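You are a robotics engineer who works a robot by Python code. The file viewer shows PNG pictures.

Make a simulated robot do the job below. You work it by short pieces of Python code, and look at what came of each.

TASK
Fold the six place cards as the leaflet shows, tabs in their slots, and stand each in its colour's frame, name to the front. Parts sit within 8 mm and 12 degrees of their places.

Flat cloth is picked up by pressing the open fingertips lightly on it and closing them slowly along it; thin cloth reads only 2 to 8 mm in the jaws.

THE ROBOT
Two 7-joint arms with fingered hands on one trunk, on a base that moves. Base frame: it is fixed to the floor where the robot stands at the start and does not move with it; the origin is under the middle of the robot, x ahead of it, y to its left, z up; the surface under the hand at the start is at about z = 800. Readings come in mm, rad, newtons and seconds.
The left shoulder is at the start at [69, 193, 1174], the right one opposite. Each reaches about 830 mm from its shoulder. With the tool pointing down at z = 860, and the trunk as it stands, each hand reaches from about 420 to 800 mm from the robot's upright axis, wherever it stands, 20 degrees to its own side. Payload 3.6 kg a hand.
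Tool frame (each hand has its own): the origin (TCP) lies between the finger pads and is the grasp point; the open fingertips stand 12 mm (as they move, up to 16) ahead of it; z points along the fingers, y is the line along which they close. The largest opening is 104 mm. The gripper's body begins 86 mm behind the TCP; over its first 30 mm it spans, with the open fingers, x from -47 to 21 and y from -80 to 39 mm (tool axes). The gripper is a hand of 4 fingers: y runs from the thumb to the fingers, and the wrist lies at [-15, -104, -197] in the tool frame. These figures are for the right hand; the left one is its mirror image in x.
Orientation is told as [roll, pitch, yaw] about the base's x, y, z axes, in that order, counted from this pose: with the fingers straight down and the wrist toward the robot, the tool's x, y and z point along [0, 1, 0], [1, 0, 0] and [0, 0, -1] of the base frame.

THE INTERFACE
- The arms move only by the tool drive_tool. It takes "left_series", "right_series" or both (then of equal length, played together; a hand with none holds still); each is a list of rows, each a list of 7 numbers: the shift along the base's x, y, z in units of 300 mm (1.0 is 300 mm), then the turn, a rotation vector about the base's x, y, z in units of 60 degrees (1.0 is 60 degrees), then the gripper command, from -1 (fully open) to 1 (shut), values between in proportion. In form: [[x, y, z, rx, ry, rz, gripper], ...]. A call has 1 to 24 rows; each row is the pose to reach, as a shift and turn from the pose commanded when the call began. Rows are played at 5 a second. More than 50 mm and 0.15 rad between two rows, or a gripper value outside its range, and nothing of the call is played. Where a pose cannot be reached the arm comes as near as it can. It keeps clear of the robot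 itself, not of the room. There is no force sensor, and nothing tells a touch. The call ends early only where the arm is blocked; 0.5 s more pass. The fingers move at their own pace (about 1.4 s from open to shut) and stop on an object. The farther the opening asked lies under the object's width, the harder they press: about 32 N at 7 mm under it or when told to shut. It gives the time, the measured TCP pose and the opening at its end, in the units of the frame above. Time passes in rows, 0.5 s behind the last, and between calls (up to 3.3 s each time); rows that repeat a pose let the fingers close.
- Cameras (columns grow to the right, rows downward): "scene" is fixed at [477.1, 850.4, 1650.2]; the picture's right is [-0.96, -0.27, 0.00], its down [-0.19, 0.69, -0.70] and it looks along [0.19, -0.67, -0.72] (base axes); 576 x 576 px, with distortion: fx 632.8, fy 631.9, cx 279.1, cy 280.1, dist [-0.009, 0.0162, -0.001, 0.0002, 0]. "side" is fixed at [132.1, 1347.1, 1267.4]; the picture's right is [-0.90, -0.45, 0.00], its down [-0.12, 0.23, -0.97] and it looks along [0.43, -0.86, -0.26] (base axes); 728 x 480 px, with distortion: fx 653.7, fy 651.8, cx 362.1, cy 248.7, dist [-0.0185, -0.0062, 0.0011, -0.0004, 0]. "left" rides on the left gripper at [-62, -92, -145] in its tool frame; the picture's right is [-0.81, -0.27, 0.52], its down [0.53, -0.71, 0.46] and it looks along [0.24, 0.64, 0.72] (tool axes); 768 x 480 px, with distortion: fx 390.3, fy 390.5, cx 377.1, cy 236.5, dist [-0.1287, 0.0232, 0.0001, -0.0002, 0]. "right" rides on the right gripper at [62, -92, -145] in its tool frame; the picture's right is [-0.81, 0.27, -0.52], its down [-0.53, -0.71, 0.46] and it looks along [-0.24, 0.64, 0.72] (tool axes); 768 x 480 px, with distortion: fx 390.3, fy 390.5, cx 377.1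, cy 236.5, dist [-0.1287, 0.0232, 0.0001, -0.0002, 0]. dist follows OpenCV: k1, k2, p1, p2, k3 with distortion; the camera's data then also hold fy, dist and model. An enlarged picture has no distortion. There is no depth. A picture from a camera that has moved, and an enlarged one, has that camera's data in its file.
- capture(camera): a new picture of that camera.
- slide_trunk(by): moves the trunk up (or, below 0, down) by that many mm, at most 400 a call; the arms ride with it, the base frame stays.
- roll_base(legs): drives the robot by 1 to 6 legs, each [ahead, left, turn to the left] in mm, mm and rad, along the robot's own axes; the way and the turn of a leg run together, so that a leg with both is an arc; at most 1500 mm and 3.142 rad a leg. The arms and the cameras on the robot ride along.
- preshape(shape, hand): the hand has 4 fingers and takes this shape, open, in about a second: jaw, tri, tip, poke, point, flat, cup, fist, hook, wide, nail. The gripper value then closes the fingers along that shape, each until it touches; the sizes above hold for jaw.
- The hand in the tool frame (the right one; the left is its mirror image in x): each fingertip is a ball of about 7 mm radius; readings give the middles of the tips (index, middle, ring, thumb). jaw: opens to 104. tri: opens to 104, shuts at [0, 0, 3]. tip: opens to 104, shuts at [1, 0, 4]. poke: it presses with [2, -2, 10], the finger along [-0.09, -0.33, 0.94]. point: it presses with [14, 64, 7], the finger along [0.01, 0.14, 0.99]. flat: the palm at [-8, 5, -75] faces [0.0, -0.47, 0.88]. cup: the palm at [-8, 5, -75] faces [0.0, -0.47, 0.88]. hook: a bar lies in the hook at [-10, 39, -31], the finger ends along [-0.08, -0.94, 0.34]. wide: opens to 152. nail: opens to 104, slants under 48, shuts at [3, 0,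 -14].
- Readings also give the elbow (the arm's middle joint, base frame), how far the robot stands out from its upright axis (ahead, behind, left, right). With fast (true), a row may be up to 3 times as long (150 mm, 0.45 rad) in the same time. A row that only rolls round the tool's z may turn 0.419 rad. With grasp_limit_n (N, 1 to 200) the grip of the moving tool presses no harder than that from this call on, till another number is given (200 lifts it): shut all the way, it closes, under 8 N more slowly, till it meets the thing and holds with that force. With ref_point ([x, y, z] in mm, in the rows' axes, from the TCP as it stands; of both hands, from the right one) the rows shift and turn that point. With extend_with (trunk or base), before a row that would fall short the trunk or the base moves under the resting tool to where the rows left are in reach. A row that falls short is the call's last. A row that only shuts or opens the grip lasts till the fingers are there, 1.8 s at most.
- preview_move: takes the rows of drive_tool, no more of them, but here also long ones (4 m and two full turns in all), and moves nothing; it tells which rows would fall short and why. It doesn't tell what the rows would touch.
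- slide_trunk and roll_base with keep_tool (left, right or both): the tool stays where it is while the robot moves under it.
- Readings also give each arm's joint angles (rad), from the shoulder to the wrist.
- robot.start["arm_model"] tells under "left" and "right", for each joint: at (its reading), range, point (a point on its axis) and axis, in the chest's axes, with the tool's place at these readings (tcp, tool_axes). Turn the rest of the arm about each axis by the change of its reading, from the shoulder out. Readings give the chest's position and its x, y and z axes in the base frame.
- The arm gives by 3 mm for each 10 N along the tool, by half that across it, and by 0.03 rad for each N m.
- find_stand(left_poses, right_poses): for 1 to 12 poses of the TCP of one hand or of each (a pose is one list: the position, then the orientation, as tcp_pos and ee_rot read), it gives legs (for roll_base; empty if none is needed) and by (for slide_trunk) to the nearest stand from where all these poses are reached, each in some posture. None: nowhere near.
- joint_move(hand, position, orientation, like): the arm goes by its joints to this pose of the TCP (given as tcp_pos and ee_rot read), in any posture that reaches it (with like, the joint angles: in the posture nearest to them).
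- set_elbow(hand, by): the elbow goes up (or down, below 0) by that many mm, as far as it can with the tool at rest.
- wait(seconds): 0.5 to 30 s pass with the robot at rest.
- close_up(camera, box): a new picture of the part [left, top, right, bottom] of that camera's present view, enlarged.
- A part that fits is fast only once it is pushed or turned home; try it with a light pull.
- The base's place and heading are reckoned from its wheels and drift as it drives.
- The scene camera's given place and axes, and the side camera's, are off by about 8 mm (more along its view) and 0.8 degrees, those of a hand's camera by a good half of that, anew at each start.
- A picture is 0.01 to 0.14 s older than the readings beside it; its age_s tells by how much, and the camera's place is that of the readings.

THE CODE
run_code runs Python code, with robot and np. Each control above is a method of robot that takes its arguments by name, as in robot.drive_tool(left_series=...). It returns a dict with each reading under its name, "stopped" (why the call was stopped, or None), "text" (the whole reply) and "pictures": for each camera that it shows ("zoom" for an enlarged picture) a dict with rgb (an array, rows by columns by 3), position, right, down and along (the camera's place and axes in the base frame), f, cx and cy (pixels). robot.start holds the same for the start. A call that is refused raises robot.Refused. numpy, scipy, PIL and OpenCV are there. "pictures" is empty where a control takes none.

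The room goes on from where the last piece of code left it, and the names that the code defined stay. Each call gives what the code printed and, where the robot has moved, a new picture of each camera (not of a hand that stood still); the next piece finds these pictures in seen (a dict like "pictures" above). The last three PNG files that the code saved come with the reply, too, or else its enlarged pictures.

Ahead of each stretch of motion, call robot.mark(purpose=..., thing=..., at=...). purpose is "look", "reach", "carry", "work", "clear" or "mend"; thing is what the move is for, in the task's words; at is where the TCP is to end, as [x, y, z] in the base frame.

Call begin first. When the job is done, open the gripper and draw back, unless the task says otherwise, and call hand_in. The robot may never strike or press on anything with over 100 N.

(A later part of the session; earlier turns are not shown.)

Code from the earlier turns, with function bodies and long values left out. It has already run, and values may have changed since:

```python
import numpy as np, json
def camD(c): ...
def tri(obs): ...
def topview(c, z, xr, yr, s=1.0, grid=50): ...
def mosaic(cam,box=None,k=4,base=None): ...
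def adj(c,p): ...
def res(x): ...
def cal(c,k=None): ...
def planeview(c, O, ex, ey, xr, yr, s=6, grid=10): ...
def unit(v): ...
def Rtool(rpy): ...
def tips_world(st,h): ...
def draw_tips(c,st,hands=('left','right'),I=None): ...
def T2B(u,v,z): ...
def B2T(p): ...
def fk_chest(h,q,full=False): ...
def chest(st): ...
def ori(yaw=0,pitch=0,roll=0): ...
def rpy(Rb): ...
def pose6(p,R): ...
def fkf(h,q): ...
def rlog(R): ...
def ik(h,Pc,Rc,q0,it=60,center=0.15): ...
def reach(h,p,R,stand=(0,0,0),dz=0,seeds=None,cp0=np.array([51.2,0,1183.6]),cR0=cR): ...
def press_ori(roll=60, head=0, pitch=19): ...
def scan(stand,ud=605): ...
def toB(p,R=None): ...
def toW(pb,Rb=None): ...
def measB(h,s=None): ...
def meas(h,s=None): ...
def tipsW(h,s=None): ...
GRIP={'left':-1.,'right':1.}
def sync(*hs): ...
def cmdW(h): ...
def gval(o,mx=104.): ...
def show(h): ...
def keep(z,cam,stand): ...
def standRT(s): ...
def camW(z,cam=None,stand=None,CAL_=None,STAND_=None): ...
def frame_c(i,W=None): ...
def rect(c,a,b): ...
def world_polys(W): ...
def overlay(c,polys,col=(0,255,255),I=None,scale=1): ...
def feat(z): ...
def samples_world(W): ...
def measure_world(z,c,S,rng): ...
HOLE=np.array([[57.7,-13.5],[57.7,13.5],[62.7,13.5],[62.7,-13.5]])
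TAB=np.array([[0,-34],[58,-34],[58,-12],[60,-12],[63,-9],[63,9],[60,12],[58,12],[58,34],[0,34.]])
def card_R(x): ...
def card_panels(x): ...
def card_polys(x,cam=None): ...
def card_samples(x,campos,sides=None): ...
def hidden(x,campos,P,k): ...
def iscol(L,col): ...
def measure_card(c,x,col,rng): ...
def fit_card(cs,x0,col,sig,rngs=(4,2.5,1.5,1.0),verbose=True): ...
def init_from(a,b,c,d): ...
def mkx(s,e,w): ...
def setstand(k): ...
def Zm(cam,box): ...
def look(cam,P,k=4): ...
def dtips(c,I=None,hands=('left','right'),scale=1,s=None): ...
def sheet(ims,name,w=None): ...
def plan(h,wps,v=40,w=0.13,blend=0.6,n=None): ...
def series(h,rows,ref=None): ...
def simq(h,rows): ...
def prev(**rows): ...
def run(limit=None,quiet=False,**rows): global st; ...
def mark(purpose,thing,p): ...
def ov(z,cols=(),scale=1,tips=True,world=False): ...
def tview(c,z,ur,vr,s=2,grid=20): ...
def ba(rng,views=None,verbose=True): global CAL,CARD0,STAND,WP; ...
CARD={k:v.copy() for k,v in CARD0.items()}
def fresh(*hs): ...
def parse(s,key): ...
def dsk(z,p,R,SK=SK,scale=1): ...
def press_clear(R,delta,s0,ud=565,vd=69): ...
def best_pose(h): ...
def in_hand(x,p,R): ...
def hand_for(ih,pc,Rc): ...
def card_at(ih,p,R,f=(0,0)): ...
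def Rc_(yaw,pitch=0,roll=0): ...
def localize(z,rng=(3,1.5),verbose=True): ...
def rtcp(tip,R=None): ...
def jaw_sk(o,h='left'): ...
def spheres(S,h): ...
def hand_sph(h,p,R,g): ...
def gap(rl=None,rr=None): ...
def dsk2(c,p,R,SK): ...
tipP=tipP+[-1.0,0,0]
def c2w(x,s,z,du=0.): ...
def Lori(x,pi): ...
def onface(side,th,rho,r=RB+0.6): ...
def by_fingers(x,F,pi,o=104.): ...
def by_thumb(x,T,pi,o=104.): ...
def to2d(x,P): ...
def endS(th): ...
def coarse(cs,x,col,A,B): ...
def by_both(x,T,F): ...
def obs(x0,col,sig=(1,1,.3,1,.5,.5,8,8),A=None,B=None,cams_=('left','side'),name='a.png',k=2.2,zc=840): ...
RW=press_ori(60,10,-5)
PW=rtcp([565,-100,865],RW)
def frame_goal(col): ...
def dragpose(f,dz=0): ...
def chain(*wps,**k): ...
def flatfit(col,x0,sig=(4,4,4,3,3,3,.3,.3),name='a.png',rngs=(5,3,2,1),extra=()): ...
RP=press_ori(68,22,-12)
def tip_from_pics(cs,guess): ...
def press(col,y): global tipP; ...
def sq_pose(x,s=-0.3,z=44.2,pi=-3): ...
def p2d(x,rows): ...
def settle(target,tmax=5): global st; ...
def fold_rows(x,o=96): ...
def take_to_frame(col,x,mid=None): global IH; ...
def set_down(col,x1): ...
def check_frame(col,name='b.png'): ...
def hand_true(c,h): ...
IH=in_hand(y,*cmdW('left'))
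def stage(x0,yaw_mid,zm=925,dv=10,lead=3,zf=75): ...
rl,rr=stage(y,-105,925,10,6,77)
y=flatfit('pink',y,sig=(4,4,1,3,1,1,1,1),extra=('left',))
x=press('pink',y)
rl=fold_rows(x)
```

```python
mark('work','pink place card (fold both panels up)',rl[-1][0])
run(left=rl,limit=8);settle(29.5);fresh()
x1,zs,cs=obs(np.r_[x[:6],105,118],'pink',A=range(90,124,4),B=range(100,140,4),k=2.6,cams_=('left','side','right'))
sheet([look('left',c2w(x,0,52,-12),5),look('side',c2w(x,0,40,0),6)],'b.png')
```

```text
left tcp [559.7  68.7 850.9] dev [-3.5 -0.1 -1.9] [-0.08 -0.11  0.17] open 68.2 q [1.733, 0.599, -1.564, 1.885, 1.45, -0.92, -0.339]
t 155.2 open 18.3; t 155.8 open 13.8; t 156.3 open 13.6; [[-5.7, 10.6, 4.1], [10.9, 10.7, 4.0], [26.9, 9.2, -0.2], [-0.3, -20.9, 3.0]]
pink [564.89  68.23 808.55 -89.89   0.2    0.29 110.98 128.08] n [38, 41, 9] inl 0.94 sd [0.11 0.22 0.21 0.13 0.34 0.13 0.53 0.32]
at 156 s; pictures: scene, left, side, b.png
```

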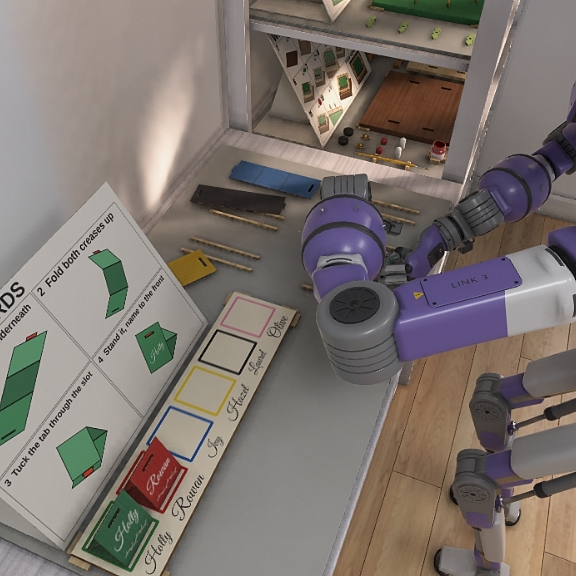

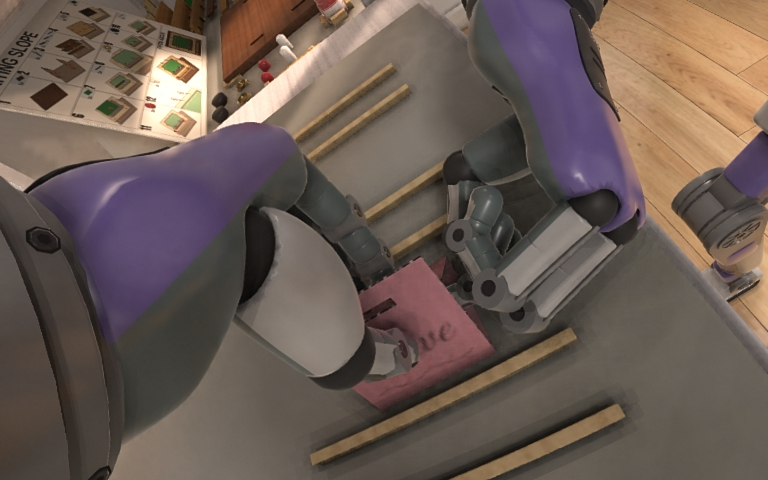

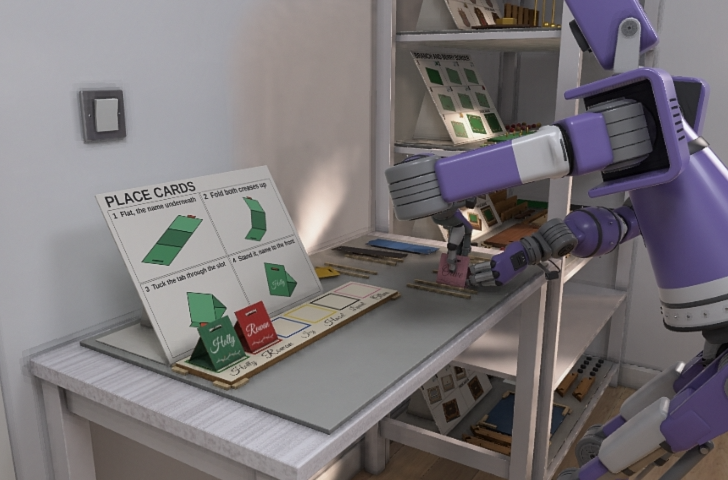

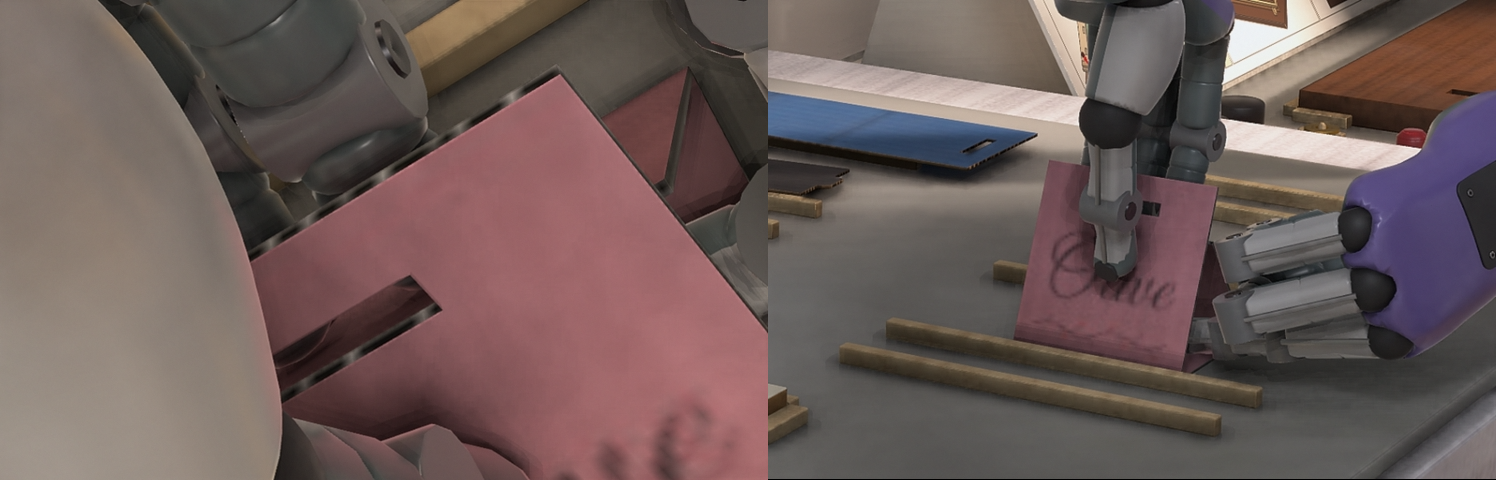

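```python
mark('work','pink place card (tuck the tab through the slot)',sq_pose(x,0.7)[0])
run(left=[(*sq_pose(x,0.7),gval(17))]);settle(17);fresh()
x1,zs,cs=obs(np.r_[x[:6],118,122],'pink',A=range(108,128,2),B=range(114,132,2),k=2.6,cams_=('left','side','right'))
sheet([look('left',c2w(x,0,52,-12),6),look('right',c2w(x,0,50,-20),3)],'b.png')
```

```text
left tcp [560.5  66.5 852.5] dev [-2.7 -1.4 -0.3] [-0.08 -0.06  0.17] open 15.6 q [1.735, 0.593, -1.564, 1.883, 1.45, -0.922, -0.335]
t 157.6 open 16.1; [[-6.0, 11.3, 4.3], [11.0, 13.1, 4.3], [26.9, 11.3, -0.3], [0.5, -23.6, 3.8]]
pink [565.04  68.12 808.96 -90.02  -0.8    0.26 112.57 125.5 ] n [32, 41, 8] inl 0.89 sd [0.14 0.3  0.36 0.2  0.58 0.15 0.82 0.64]
at 158 s; pictures: scene, side, b.png
```

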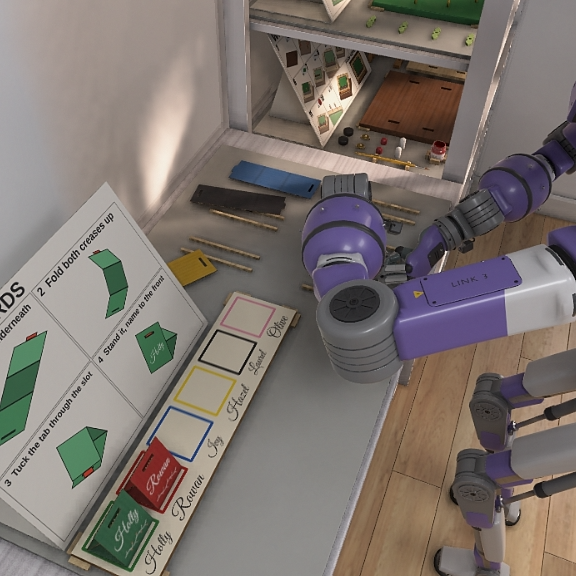

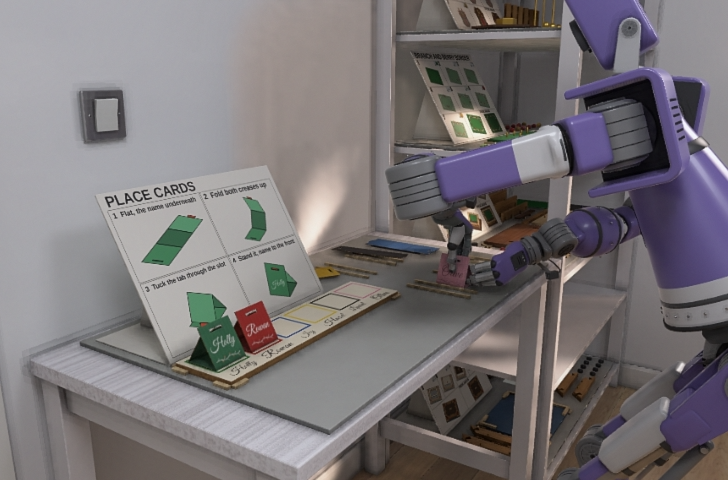

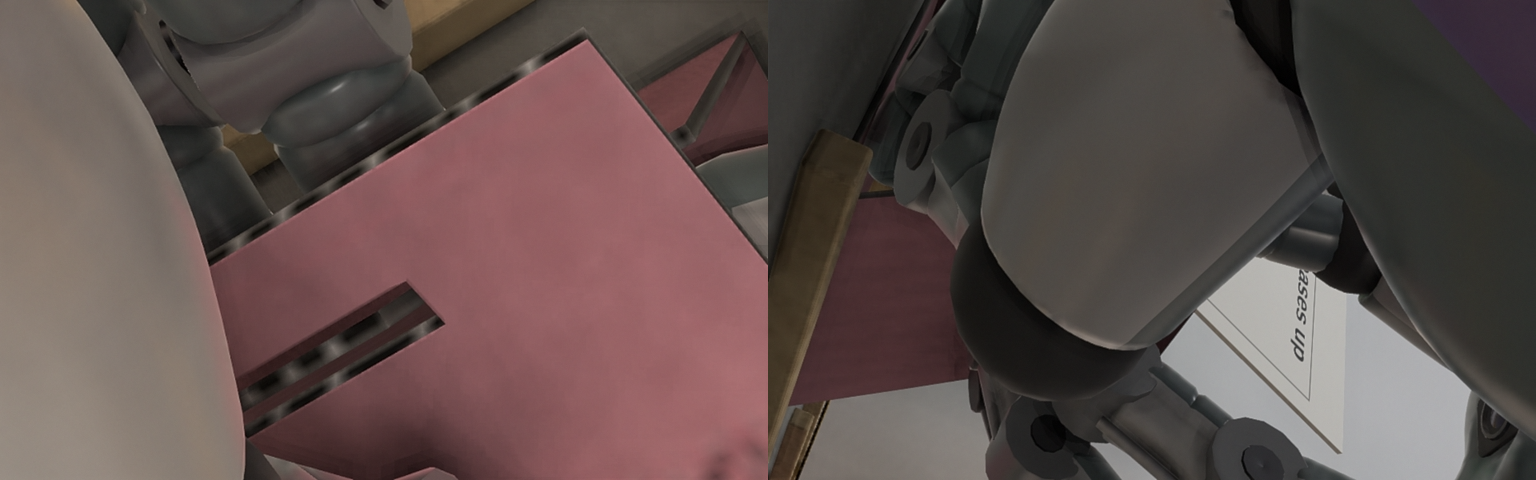

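```python
print(HOLE,TAB)
run(left=[(*sq_pose(x,s),gval(12)) for s in(1.7,3.0,3.2)]);st=robot.wait(seconds=0.6);print(st['left_opening'],st['left_fingertips']);fresh()
x1,zs,cs=obs(np.r_[x[:6],119,122],'pink',A=range(108,128,2),B=range(114,132,2),k=2.6,cams_=('left','side','right'))
sheet([look('left',c2w(x,0,52,-12),6),look('side',c2w(x,0,40,0),6)],'b.png')
```

```text
[[ 57.7 -13.5]
 [ 57.7  13.5]
 [ 62.7  13.5]
 [ 62.7 -13.5]] [[  0. -34.]
 [ 58. -34.]
 [ 58. -12.]
 [ 60. -12.]
 [ 63.  -9.]
 [ 63.   9.]
 [ 60.  12.]
 [ 58.  12.]
 [ 58.  34.]
 [  0.  34.]]
left tcp [559.4  66.1 852.6] dev [-3.8  0.7 -0.2] [-0.13 -0.17  0.11] open 12.4 q [1.735, 0.592, -1.562, 1.883, 1.45, -0.922, -0.337]
12.5 [[-6.5, 9.6, 4.3], [11.6, 11.0, 3.6], [28.3, 7.8, -0.1], [-0.2, -19.8, 4.3]]
pink [565.07  68.08 808.6  -89.92  -0.08   0.24 113.21 124.67] n [34, 41, 8] inl 0.9 sd [0.12 0.24 0.25 0.16 0.41 0.13 0.61 0.39]
at 159 s; pictures: scene, left, side, b.png
```

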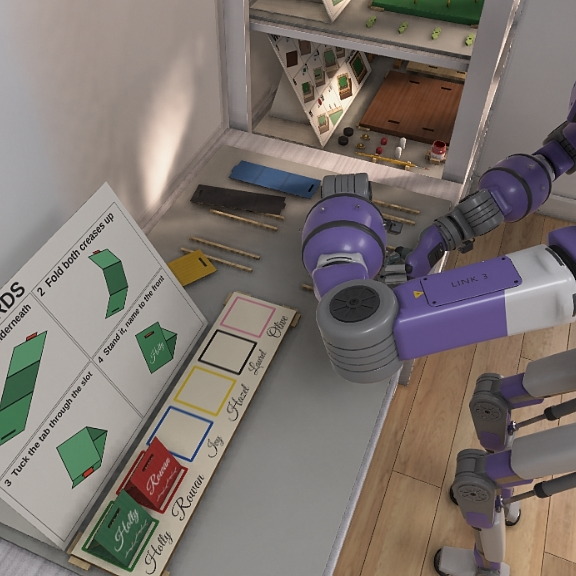

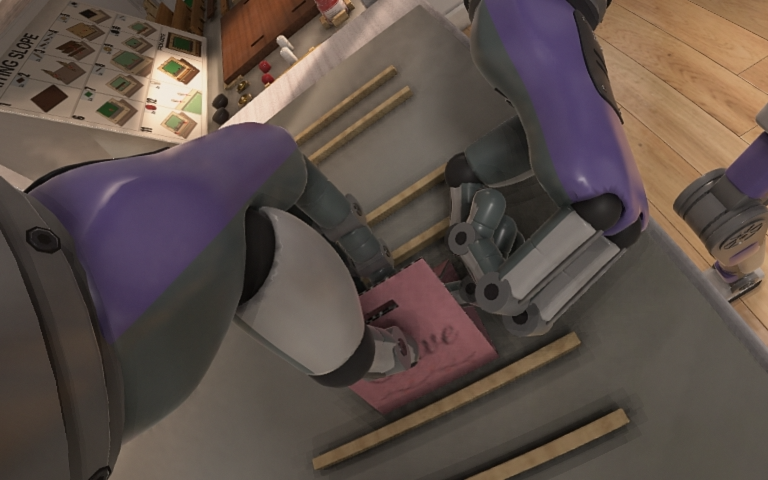

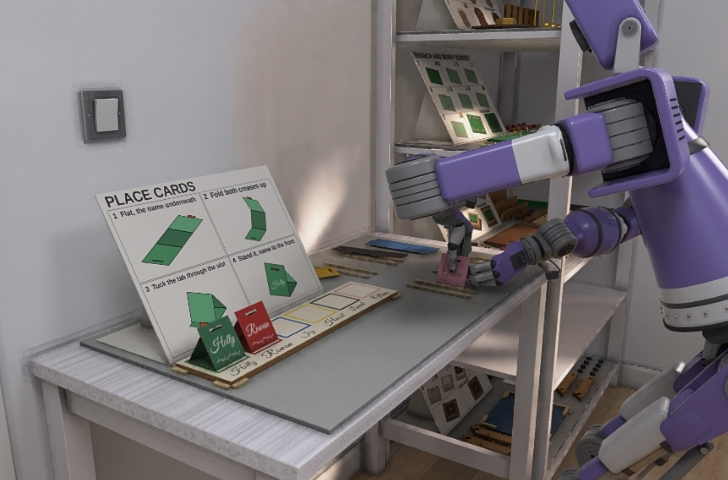

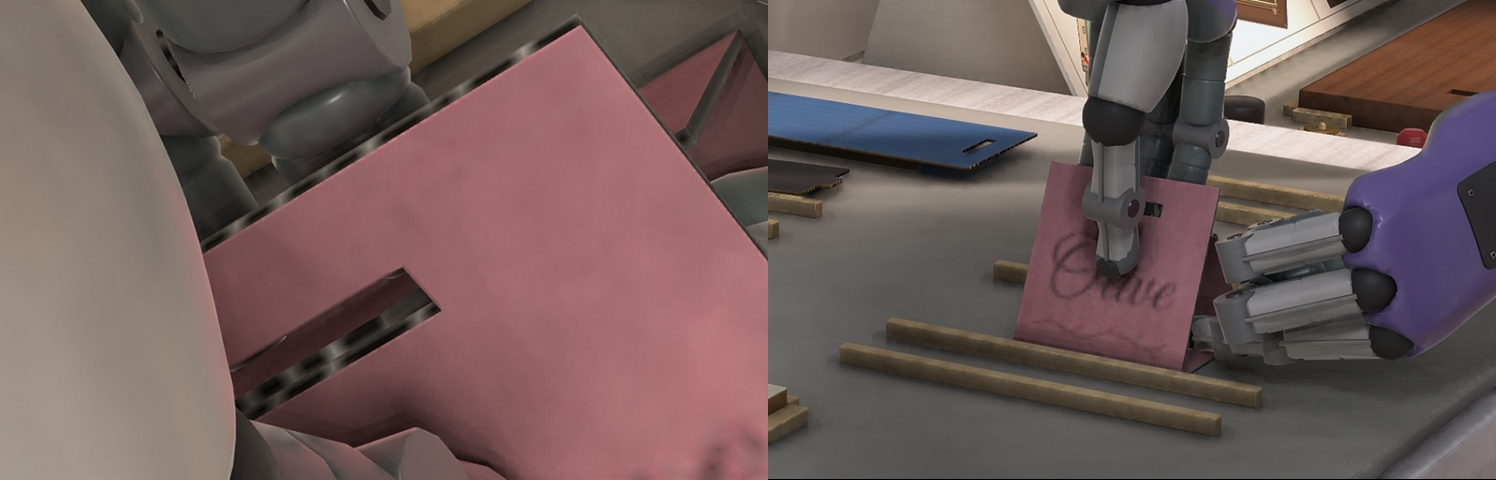

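```python
run(left=[(*sq_pose(x,3.6),gval(17)),(*sq_pose(x,5.0),gval(17))]);print(st['left_opening'],st['left_fingertips']);fresh()
x1,zs,cs=obs(np.r_[x[:6],113,122],'pink',A=range(108,128,2),B=range(114,132,2),k=2.6,cams_=('left','side','right'))
ph,Rh=hand_true(cs[0],'left');print(ph,cmdW('left')[0])
sheet([look('left',c2w(x,0,52,-12),6),look('side',c2w(x,0,40,0),6)],'b.png')
```

```text
left tcp [558.8  64.6 852.3] dev [-4.4  1.  -0.5] [-0.08 -0.11  0.11] open 15.5 q [1.735, 0.583, -1.564, 1.88, 1.445, -0.922, -0.328]
15.5 [[-6.3, 12.2, 4.1], [11.0, 12.6, 4.0], [28.3, 9.9, 0.5], [-0.1, -23.8, 4.2]]
pink [565.01  68.16 808.56 -89.82  -0.16   0.3  116.4  120.28] n [33, 38, 7] inl 0.92 sd [0.12 0.24 0.29 0.16 0.5  0.14 0.65 0.57]
[560.97  63.18 852.92] [563.23  63.58 852.8 ]
at 160 s; pictures: scene, left, side, b.png
```

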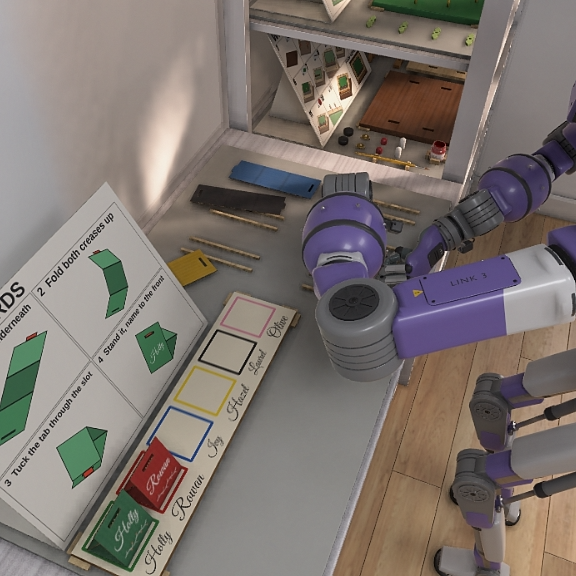

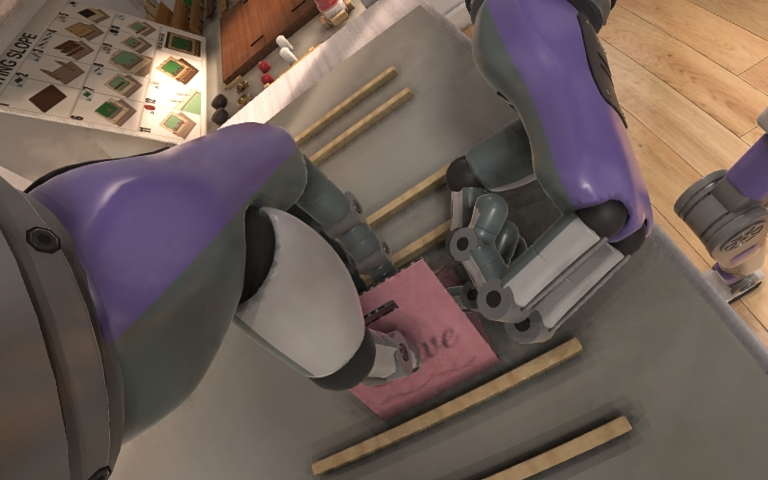

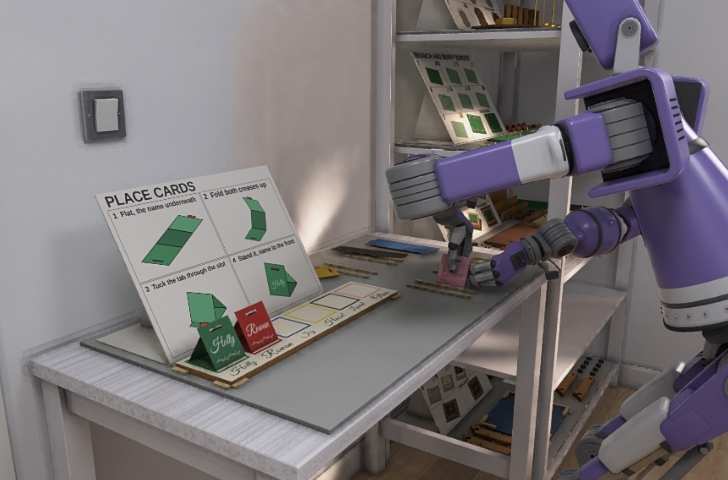

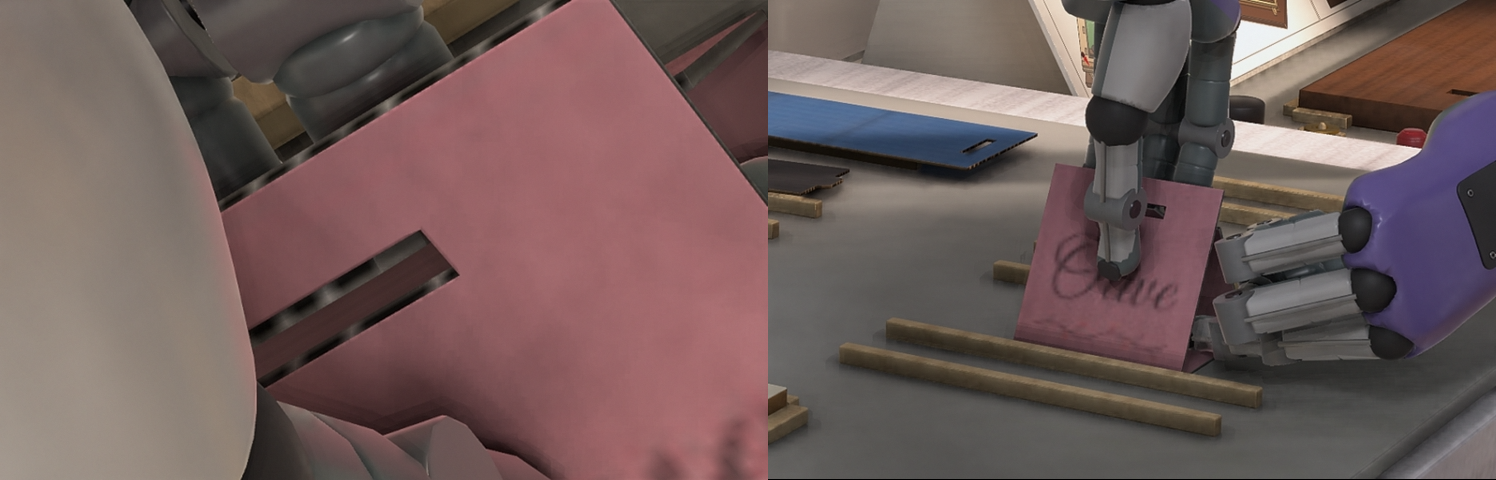

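```python
run(left=[(*sq_pose(x,s),gval(12)) for s in(5.2,5.8,6.2)]);print(st['left_opening'],st['left_fingertips']);fresh()
x1,zs,cs=obs(np.r_[x[:6],119,122],'pink',A=range(108,128,2),B=range(114,132,2),k=2.6,cams_=('left','side','right'))
sheet([look('left',c2w(x,0,52,-12),6),look('side',c2w(x,0,40,0),6)],'b.png')
```

```text
left tcp [559.   64.2 852.4] dev [-4.3  1.9 -0.4] [-0.08 -0.11  0.11] open 14.7 q [1.735, 0.581, -1.564, 1.88, 1.445, -0.922, -0.328]
14.7 [[-6.1, 10.5, 3.7], [10.8, 12.1, 4.0], [26.8, 8.9, 1.3], [0.7, -18.3, 3.2]]
pink [565.15  67.43 809.24 -89.91  -1.88   0.45 120.98 124.73] n [34, 39, 4] inl 0.91 sd [0.15 0.31 0.26 0.21 0.42 0.18 0.61 0.43]
at 161 s; pictures: scene, side, b.png
```

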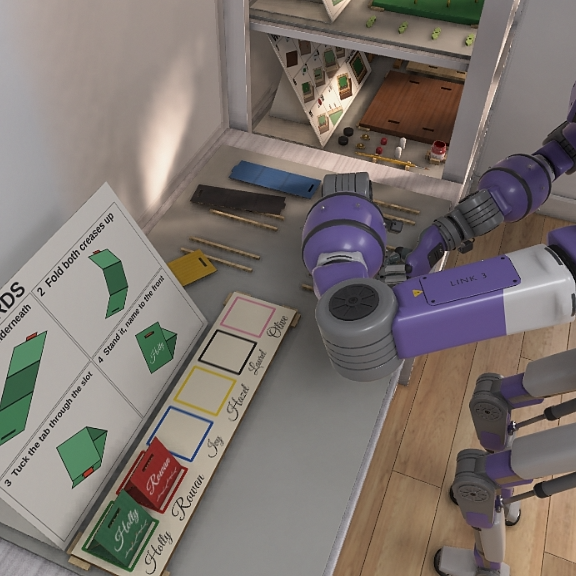

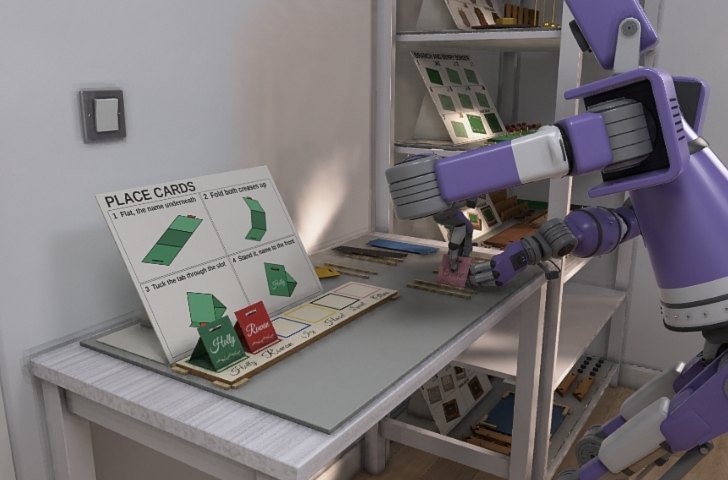

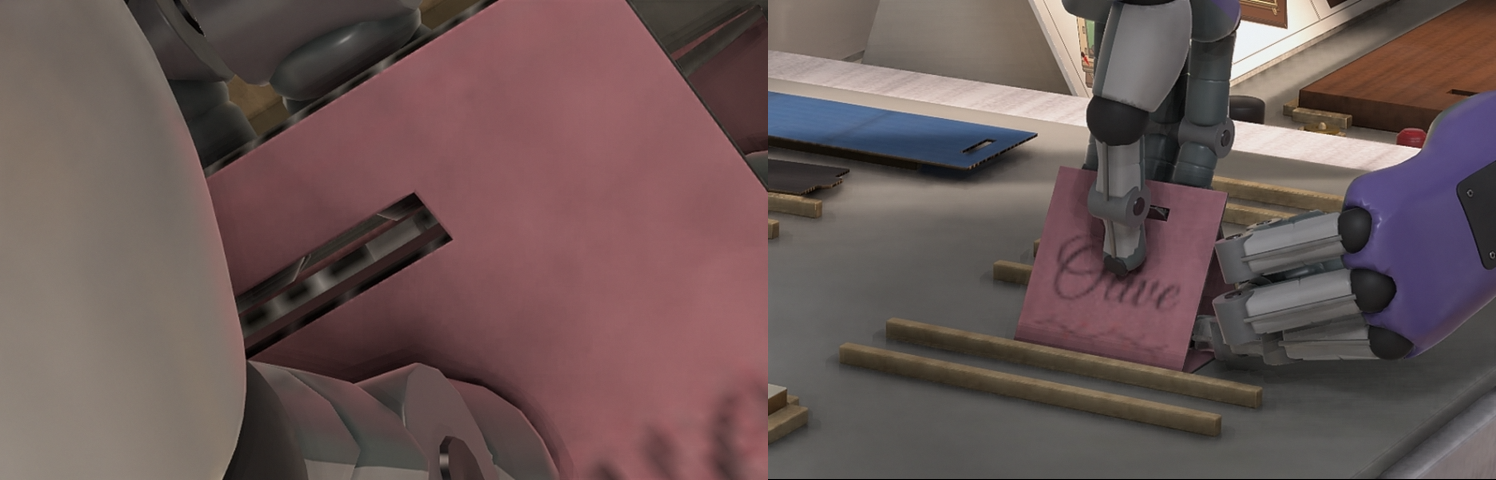

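```python
st=robot.wait(seconds=0.6);print(st['left_opening'],st['left_fingertips'])
za=look('left',c2w(x,0,52,-12),6)
run(left=[(*sq_pose(x,4.0),gval(26))]);print(st['left_opening'],st['left_fingertips']);fresh()
x1,zs,cs=obs(np.r_[x[:6],119,122],'pink',A=range(108,128,2),B=range(114,132,2),k=2.6,cams_=('left','side','right'))
sheet([za,look('left',c2w(x,0,52,-12),6)],'b.png')
```

```text
14.6 [[-6.1, 10.5, 3.7], [10.8, 12.1, 4.0], [26.9, 8.5, 0.3], [0.7, -18.3, 3.2]]
left tcp [558.4  65.  852.2] dev [-4.8  0.4 -0.6] [-0.08 -0.06  0.06] open 16.6 q [1.733, 0.586, -1.564, 1.883, 1.443, -0.922, -0.328]
16.6 [[-7.1, 12.5, 4.4], [11.0, 13.5, 3.9], [27.4, 11.6, 1.4], [-0.5, -20.4, 2.9]]
pink [564.98  68.06 808.59 -89.9   -0.2    0.21 119.96 119.75] n [32, 36, 7] inl 0.93 sd [0.11 0.24 0.28 0.17 0.48 0.14 0.62 0.58]
at 163 s; pictures: scene, left, side, b.png
```

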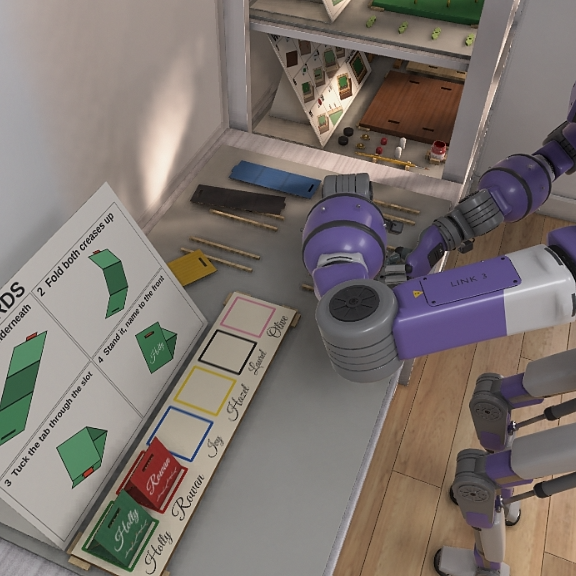

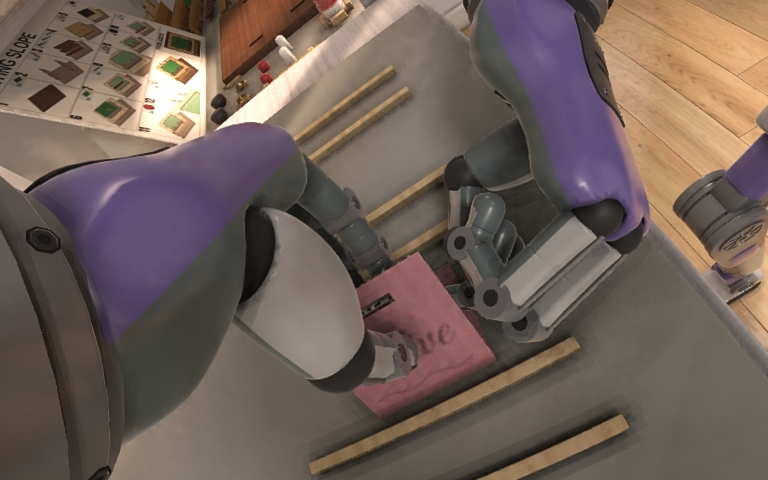

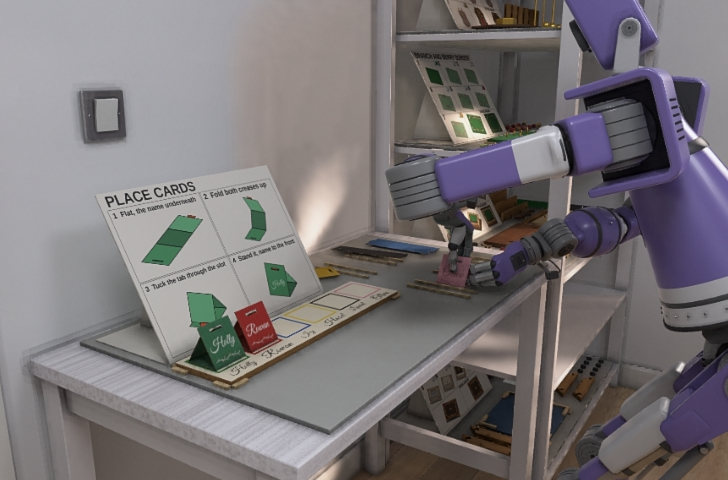

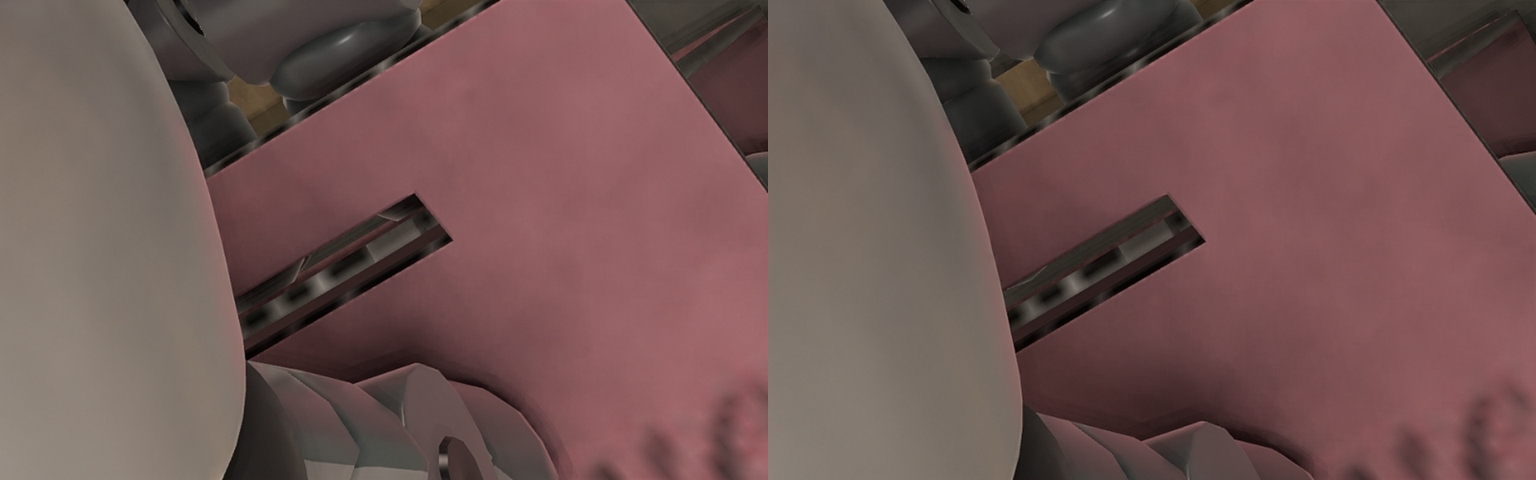

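```python
def take_to_frame(col,x,mid=None,s=2.0,sx=0.5,rr=None,via=None):
    global IH
    p,R=sq_pose(x,s)
    mark('reach',col+' place card (folded)',p)
    run(left=[(p,R,gval(12))],quiet=True);print(st['left_fingertips'])
    if st['left_opening']>18: settle(16)
    IH=in_hand(np.r_[x[0],x[1]+sx,808.6,x[3]+1.5,0,0],p,R)
    pf,Rf=hand_for(IH,frame_goal(col),Rc_(0))
    rr=rr or plan('right',[(rtcp(tipP+[-1,0,7]),RP,None,4),(rtcp(tipP+[-22,-2,12]),RP,None,12),(rtcp(tipP+[-26,-40,30]),RP,None,25),(rtcp(tipP+[-10,-110,48]),RW,None),(PW,RW,None)],v=30)
    m=mid if mid is not None else [pf[0]-45,pf[1]-75,912]
    rl=[(p,R,GRIP['left'])]*6+plan('left',[(p+[0,0,25],None,None,12),(p+[8,40,50],ori(-80,-3),None,30),(m,ori(-12,-3),None),(pf+[-3,-3,30],Rf,None,35),(pf+[0,0,11],Rf,None,14)],v=42,w=0.12)
    print(min(gap(rl,rr)),simq('left',rl))
    mark('carry',col+' place card',pf)
    run(left=rl,right=rr);fresh()
    return obs(card_at(IH,*cmdW('left'),f=(120.3,121)),col,sig=(4,4,3,3,3,3,.7,.7),k=1.6,zc=850,cams_=('left','side'))[0]
xq=np.r_[x[:2],808.6,x1[3],0,0,120,121]
p,R=sq_pose(xq,4.0);ih=in_hand(np.r_[xq[0],xq[1],808.6,xq[3]+1.5,0,0],p,R);pf,Rf=hand_for(ih,frame_goal('pink'),Rc_(0))
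rl=plan('left',[(p+[0,0,25],None,None,12),(p+[8,40,50],ori(-80,-3),None,30),([pf[0]-45,pf[1]-75,912],ori(-12,-3),None),(pf+[-3,-3,30],Rf,None,35),(pf+[0,0,11],Rf,None,14)],v=42,w=0.12)
print(pf);prev(left=rl)
```

```text
[706.56 255.   865.  ]
sim left: err 0.0 margin (np.float64(0.47), 4) q [ 1.72  0.84 -1.43  1.82  0.82 -1.19  1.05] elbow [ 426.  492. 1100.]
20 rows: every row is in reach | left fingertips at the last pose, as now bent (base frame): [[743.0, 170.0, 871.0], [746.0, 188.0, 871.0], [746.0, 204.0, 874.0], [707.0, 182.0, 874.0]]
at 163 s; pictures: scene, side
```

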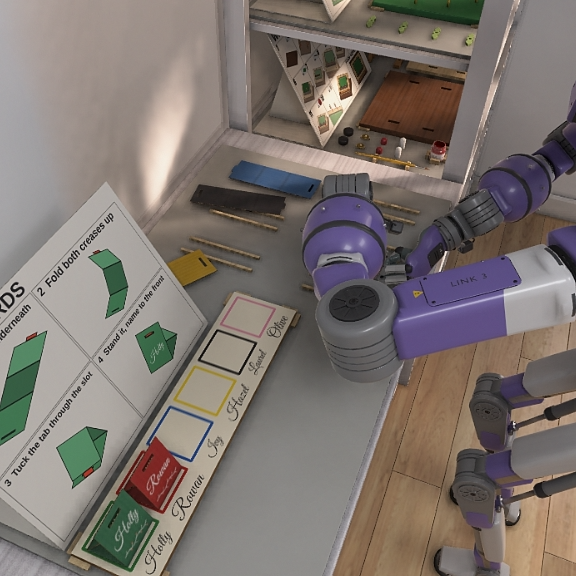

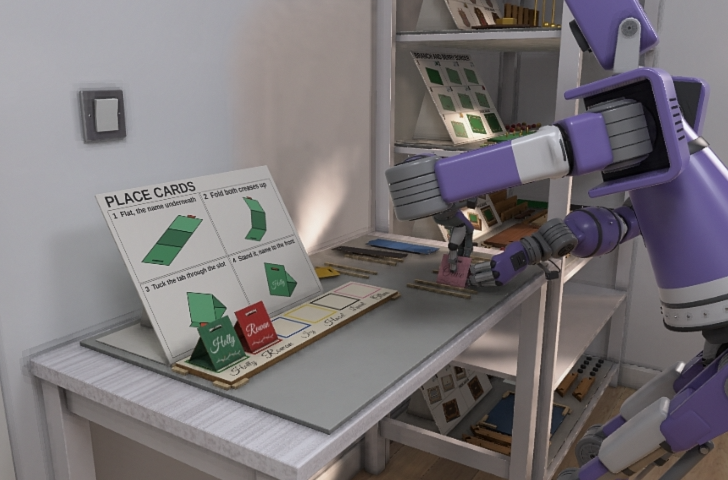

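```python
x1=take_to_frame('pink',xq,s=3.5,sx=0);print(st['left_fingertips'])
```

```text
[[-6.3, 14.0, 3.7], [10.4, 16.1, 4.9], [27.0, 10.7, -0.3], [-0.1, -15.5, 2.7]]
27 sim left: err 0.0 margin (np.float64(0.47), 4) q [ 1.7   0.84 -1.41  1.82  0.81 -1.2   1.04] elbow [ 425.  492. 1097.]
left tcp [702.4 257.3 875.3] dev [-3.7  2.3 -0.7] [ 0.05 -0.19  0.13] open 15.4 q [1.714, 0.857, -1.44, 1.841, 0.808, -1.185, 1.073]
right tcp [ 564.3 -103.4  868.7] dev [ 0.6 -2.8 -0.1] [ 0.22 -0.16  0.26] open 0.1 q [0.407, 1.396, -0.616, 2.304, 0.073, -0.119, -0.367]
pink [700.82 259.95 832.51   0.16  -0.6   -0.85 123.96 120.29] n [36, 58] inl 0.76 sd [0.14 0.1  0.18 0.18 0.38 0.18 0.39 0.23]
[[-5.9, 13.0, 4.5], [10.7, 13.1, 3.4], [27.5, 10.1, 0.4], [-0.1, -15.0, 2.6]]
at 169 s; pictures: scene, right, left, side, a.png
```

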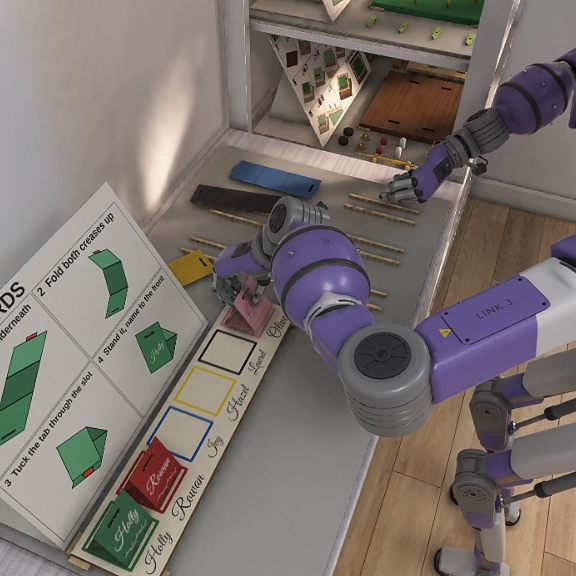

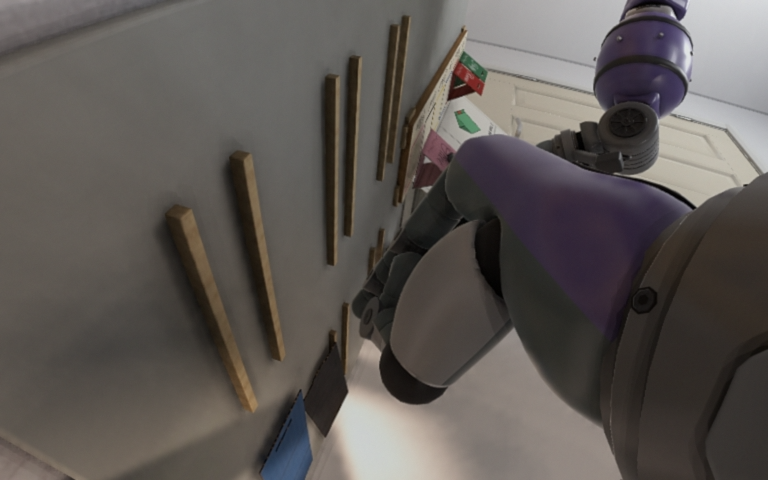

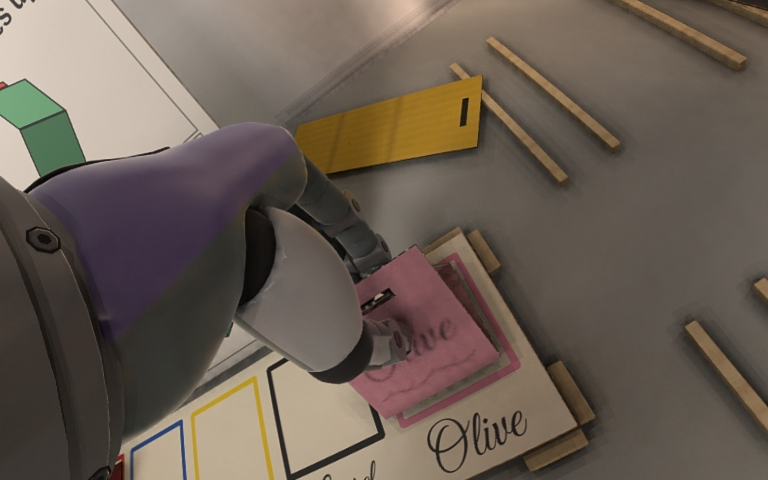

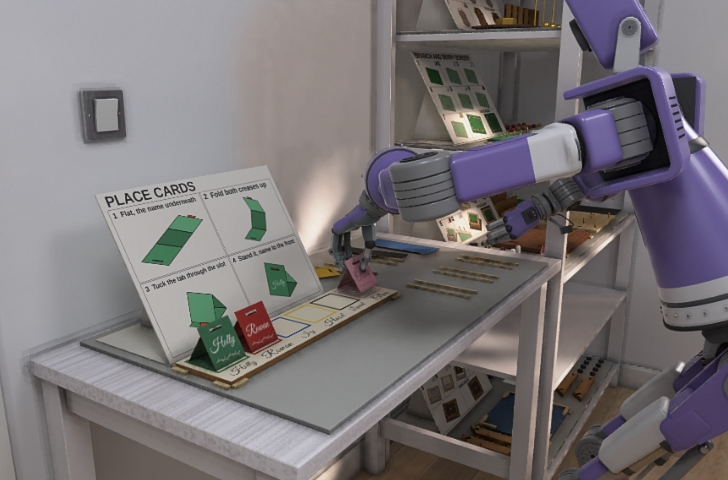

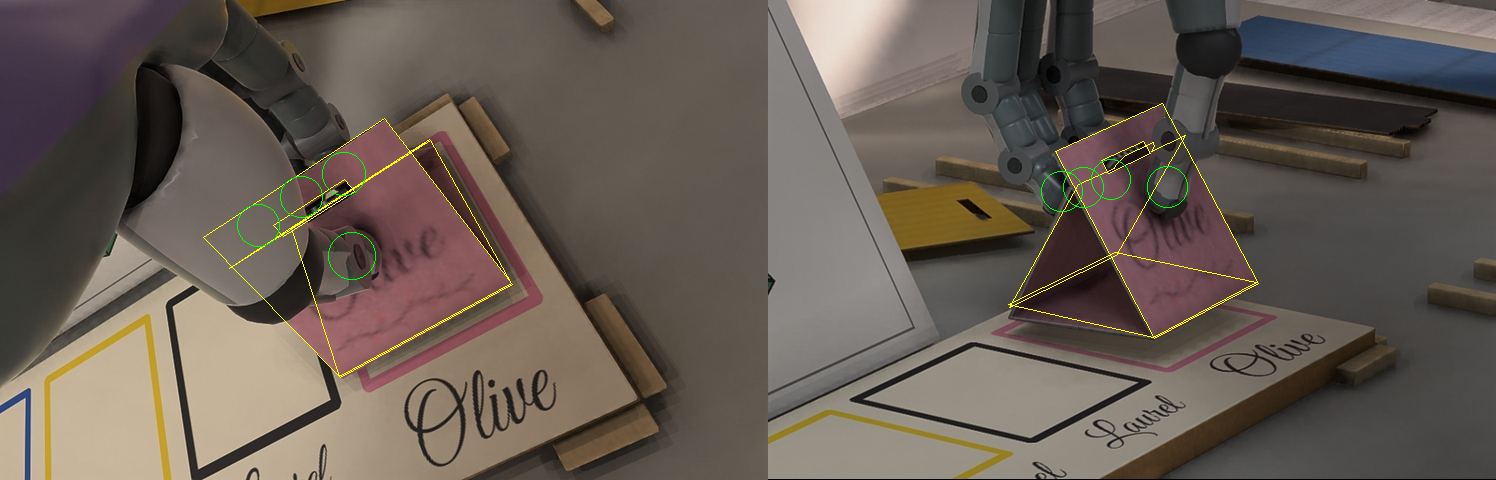

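```python
x1,zs,cs=obs(np.r_[x1[:2],830.5,x1[3],3.5,x1[5],120.3,121],'pink',sig=(4,4,3,3,3,3,.4,.4),k=1.6,zc=850,cams_=('left','side','scene'))
print(frame_goal('pink'))
```

```text
pink [700.62 260.06 830.45   0.24   3.35  -0.8  120.28 120.6 ] n [36, 63, 47] inl 0.88 sd [0.12 0.09 0.16 0.12 0.28 0.14 0.29 0.23]
[702.6 256.6 820.8]
at 169 s; pictures: none, as the robot has not moved
```

```python
pf,Rf=set_down('pink',x1);fresh();print(pf,st['left_fingertips'])
x1,zs,cs=obs(np.r_[frame_goal('pink'),0,0,0,120,121],'pink',sig=(4,4,.5,3,.5,.5,2,2),k=1.6,zc=850,cams_=('left','side','scene'));CARD['pink']=x1
sheet([look('left',x1[:3]+[0,0,52],6),look('right',x1[:3]+[0,0,40],6)],'b.png')
```

```text
left tcp [702.2 251.4 865.3] dev [-3.4  0.5 -0.8] [ 0.19 -0.09  0.08] open 15.4 q [1.707, 0.852, -1.484, 1.869, 0.709, -1.164, 1.14]
45.5
[705.63 250.89 866.09] [[-6.1, 29.9, 4.4], [10.6, 30.0, 4.3], [26.4, 29.8, 0.0], [1.4, -31.0, 3.2]]
pink [703.21 255.05 820.85  -0.21   0.01  -0.04 120.11 120.66] n [32, 62, 54] inl 0.91 sd [0.12 0.09 0.1  0.11 0.19 0.13 0.22 0.19]
at 172 s; pictures: scene, left, side, b.png
```

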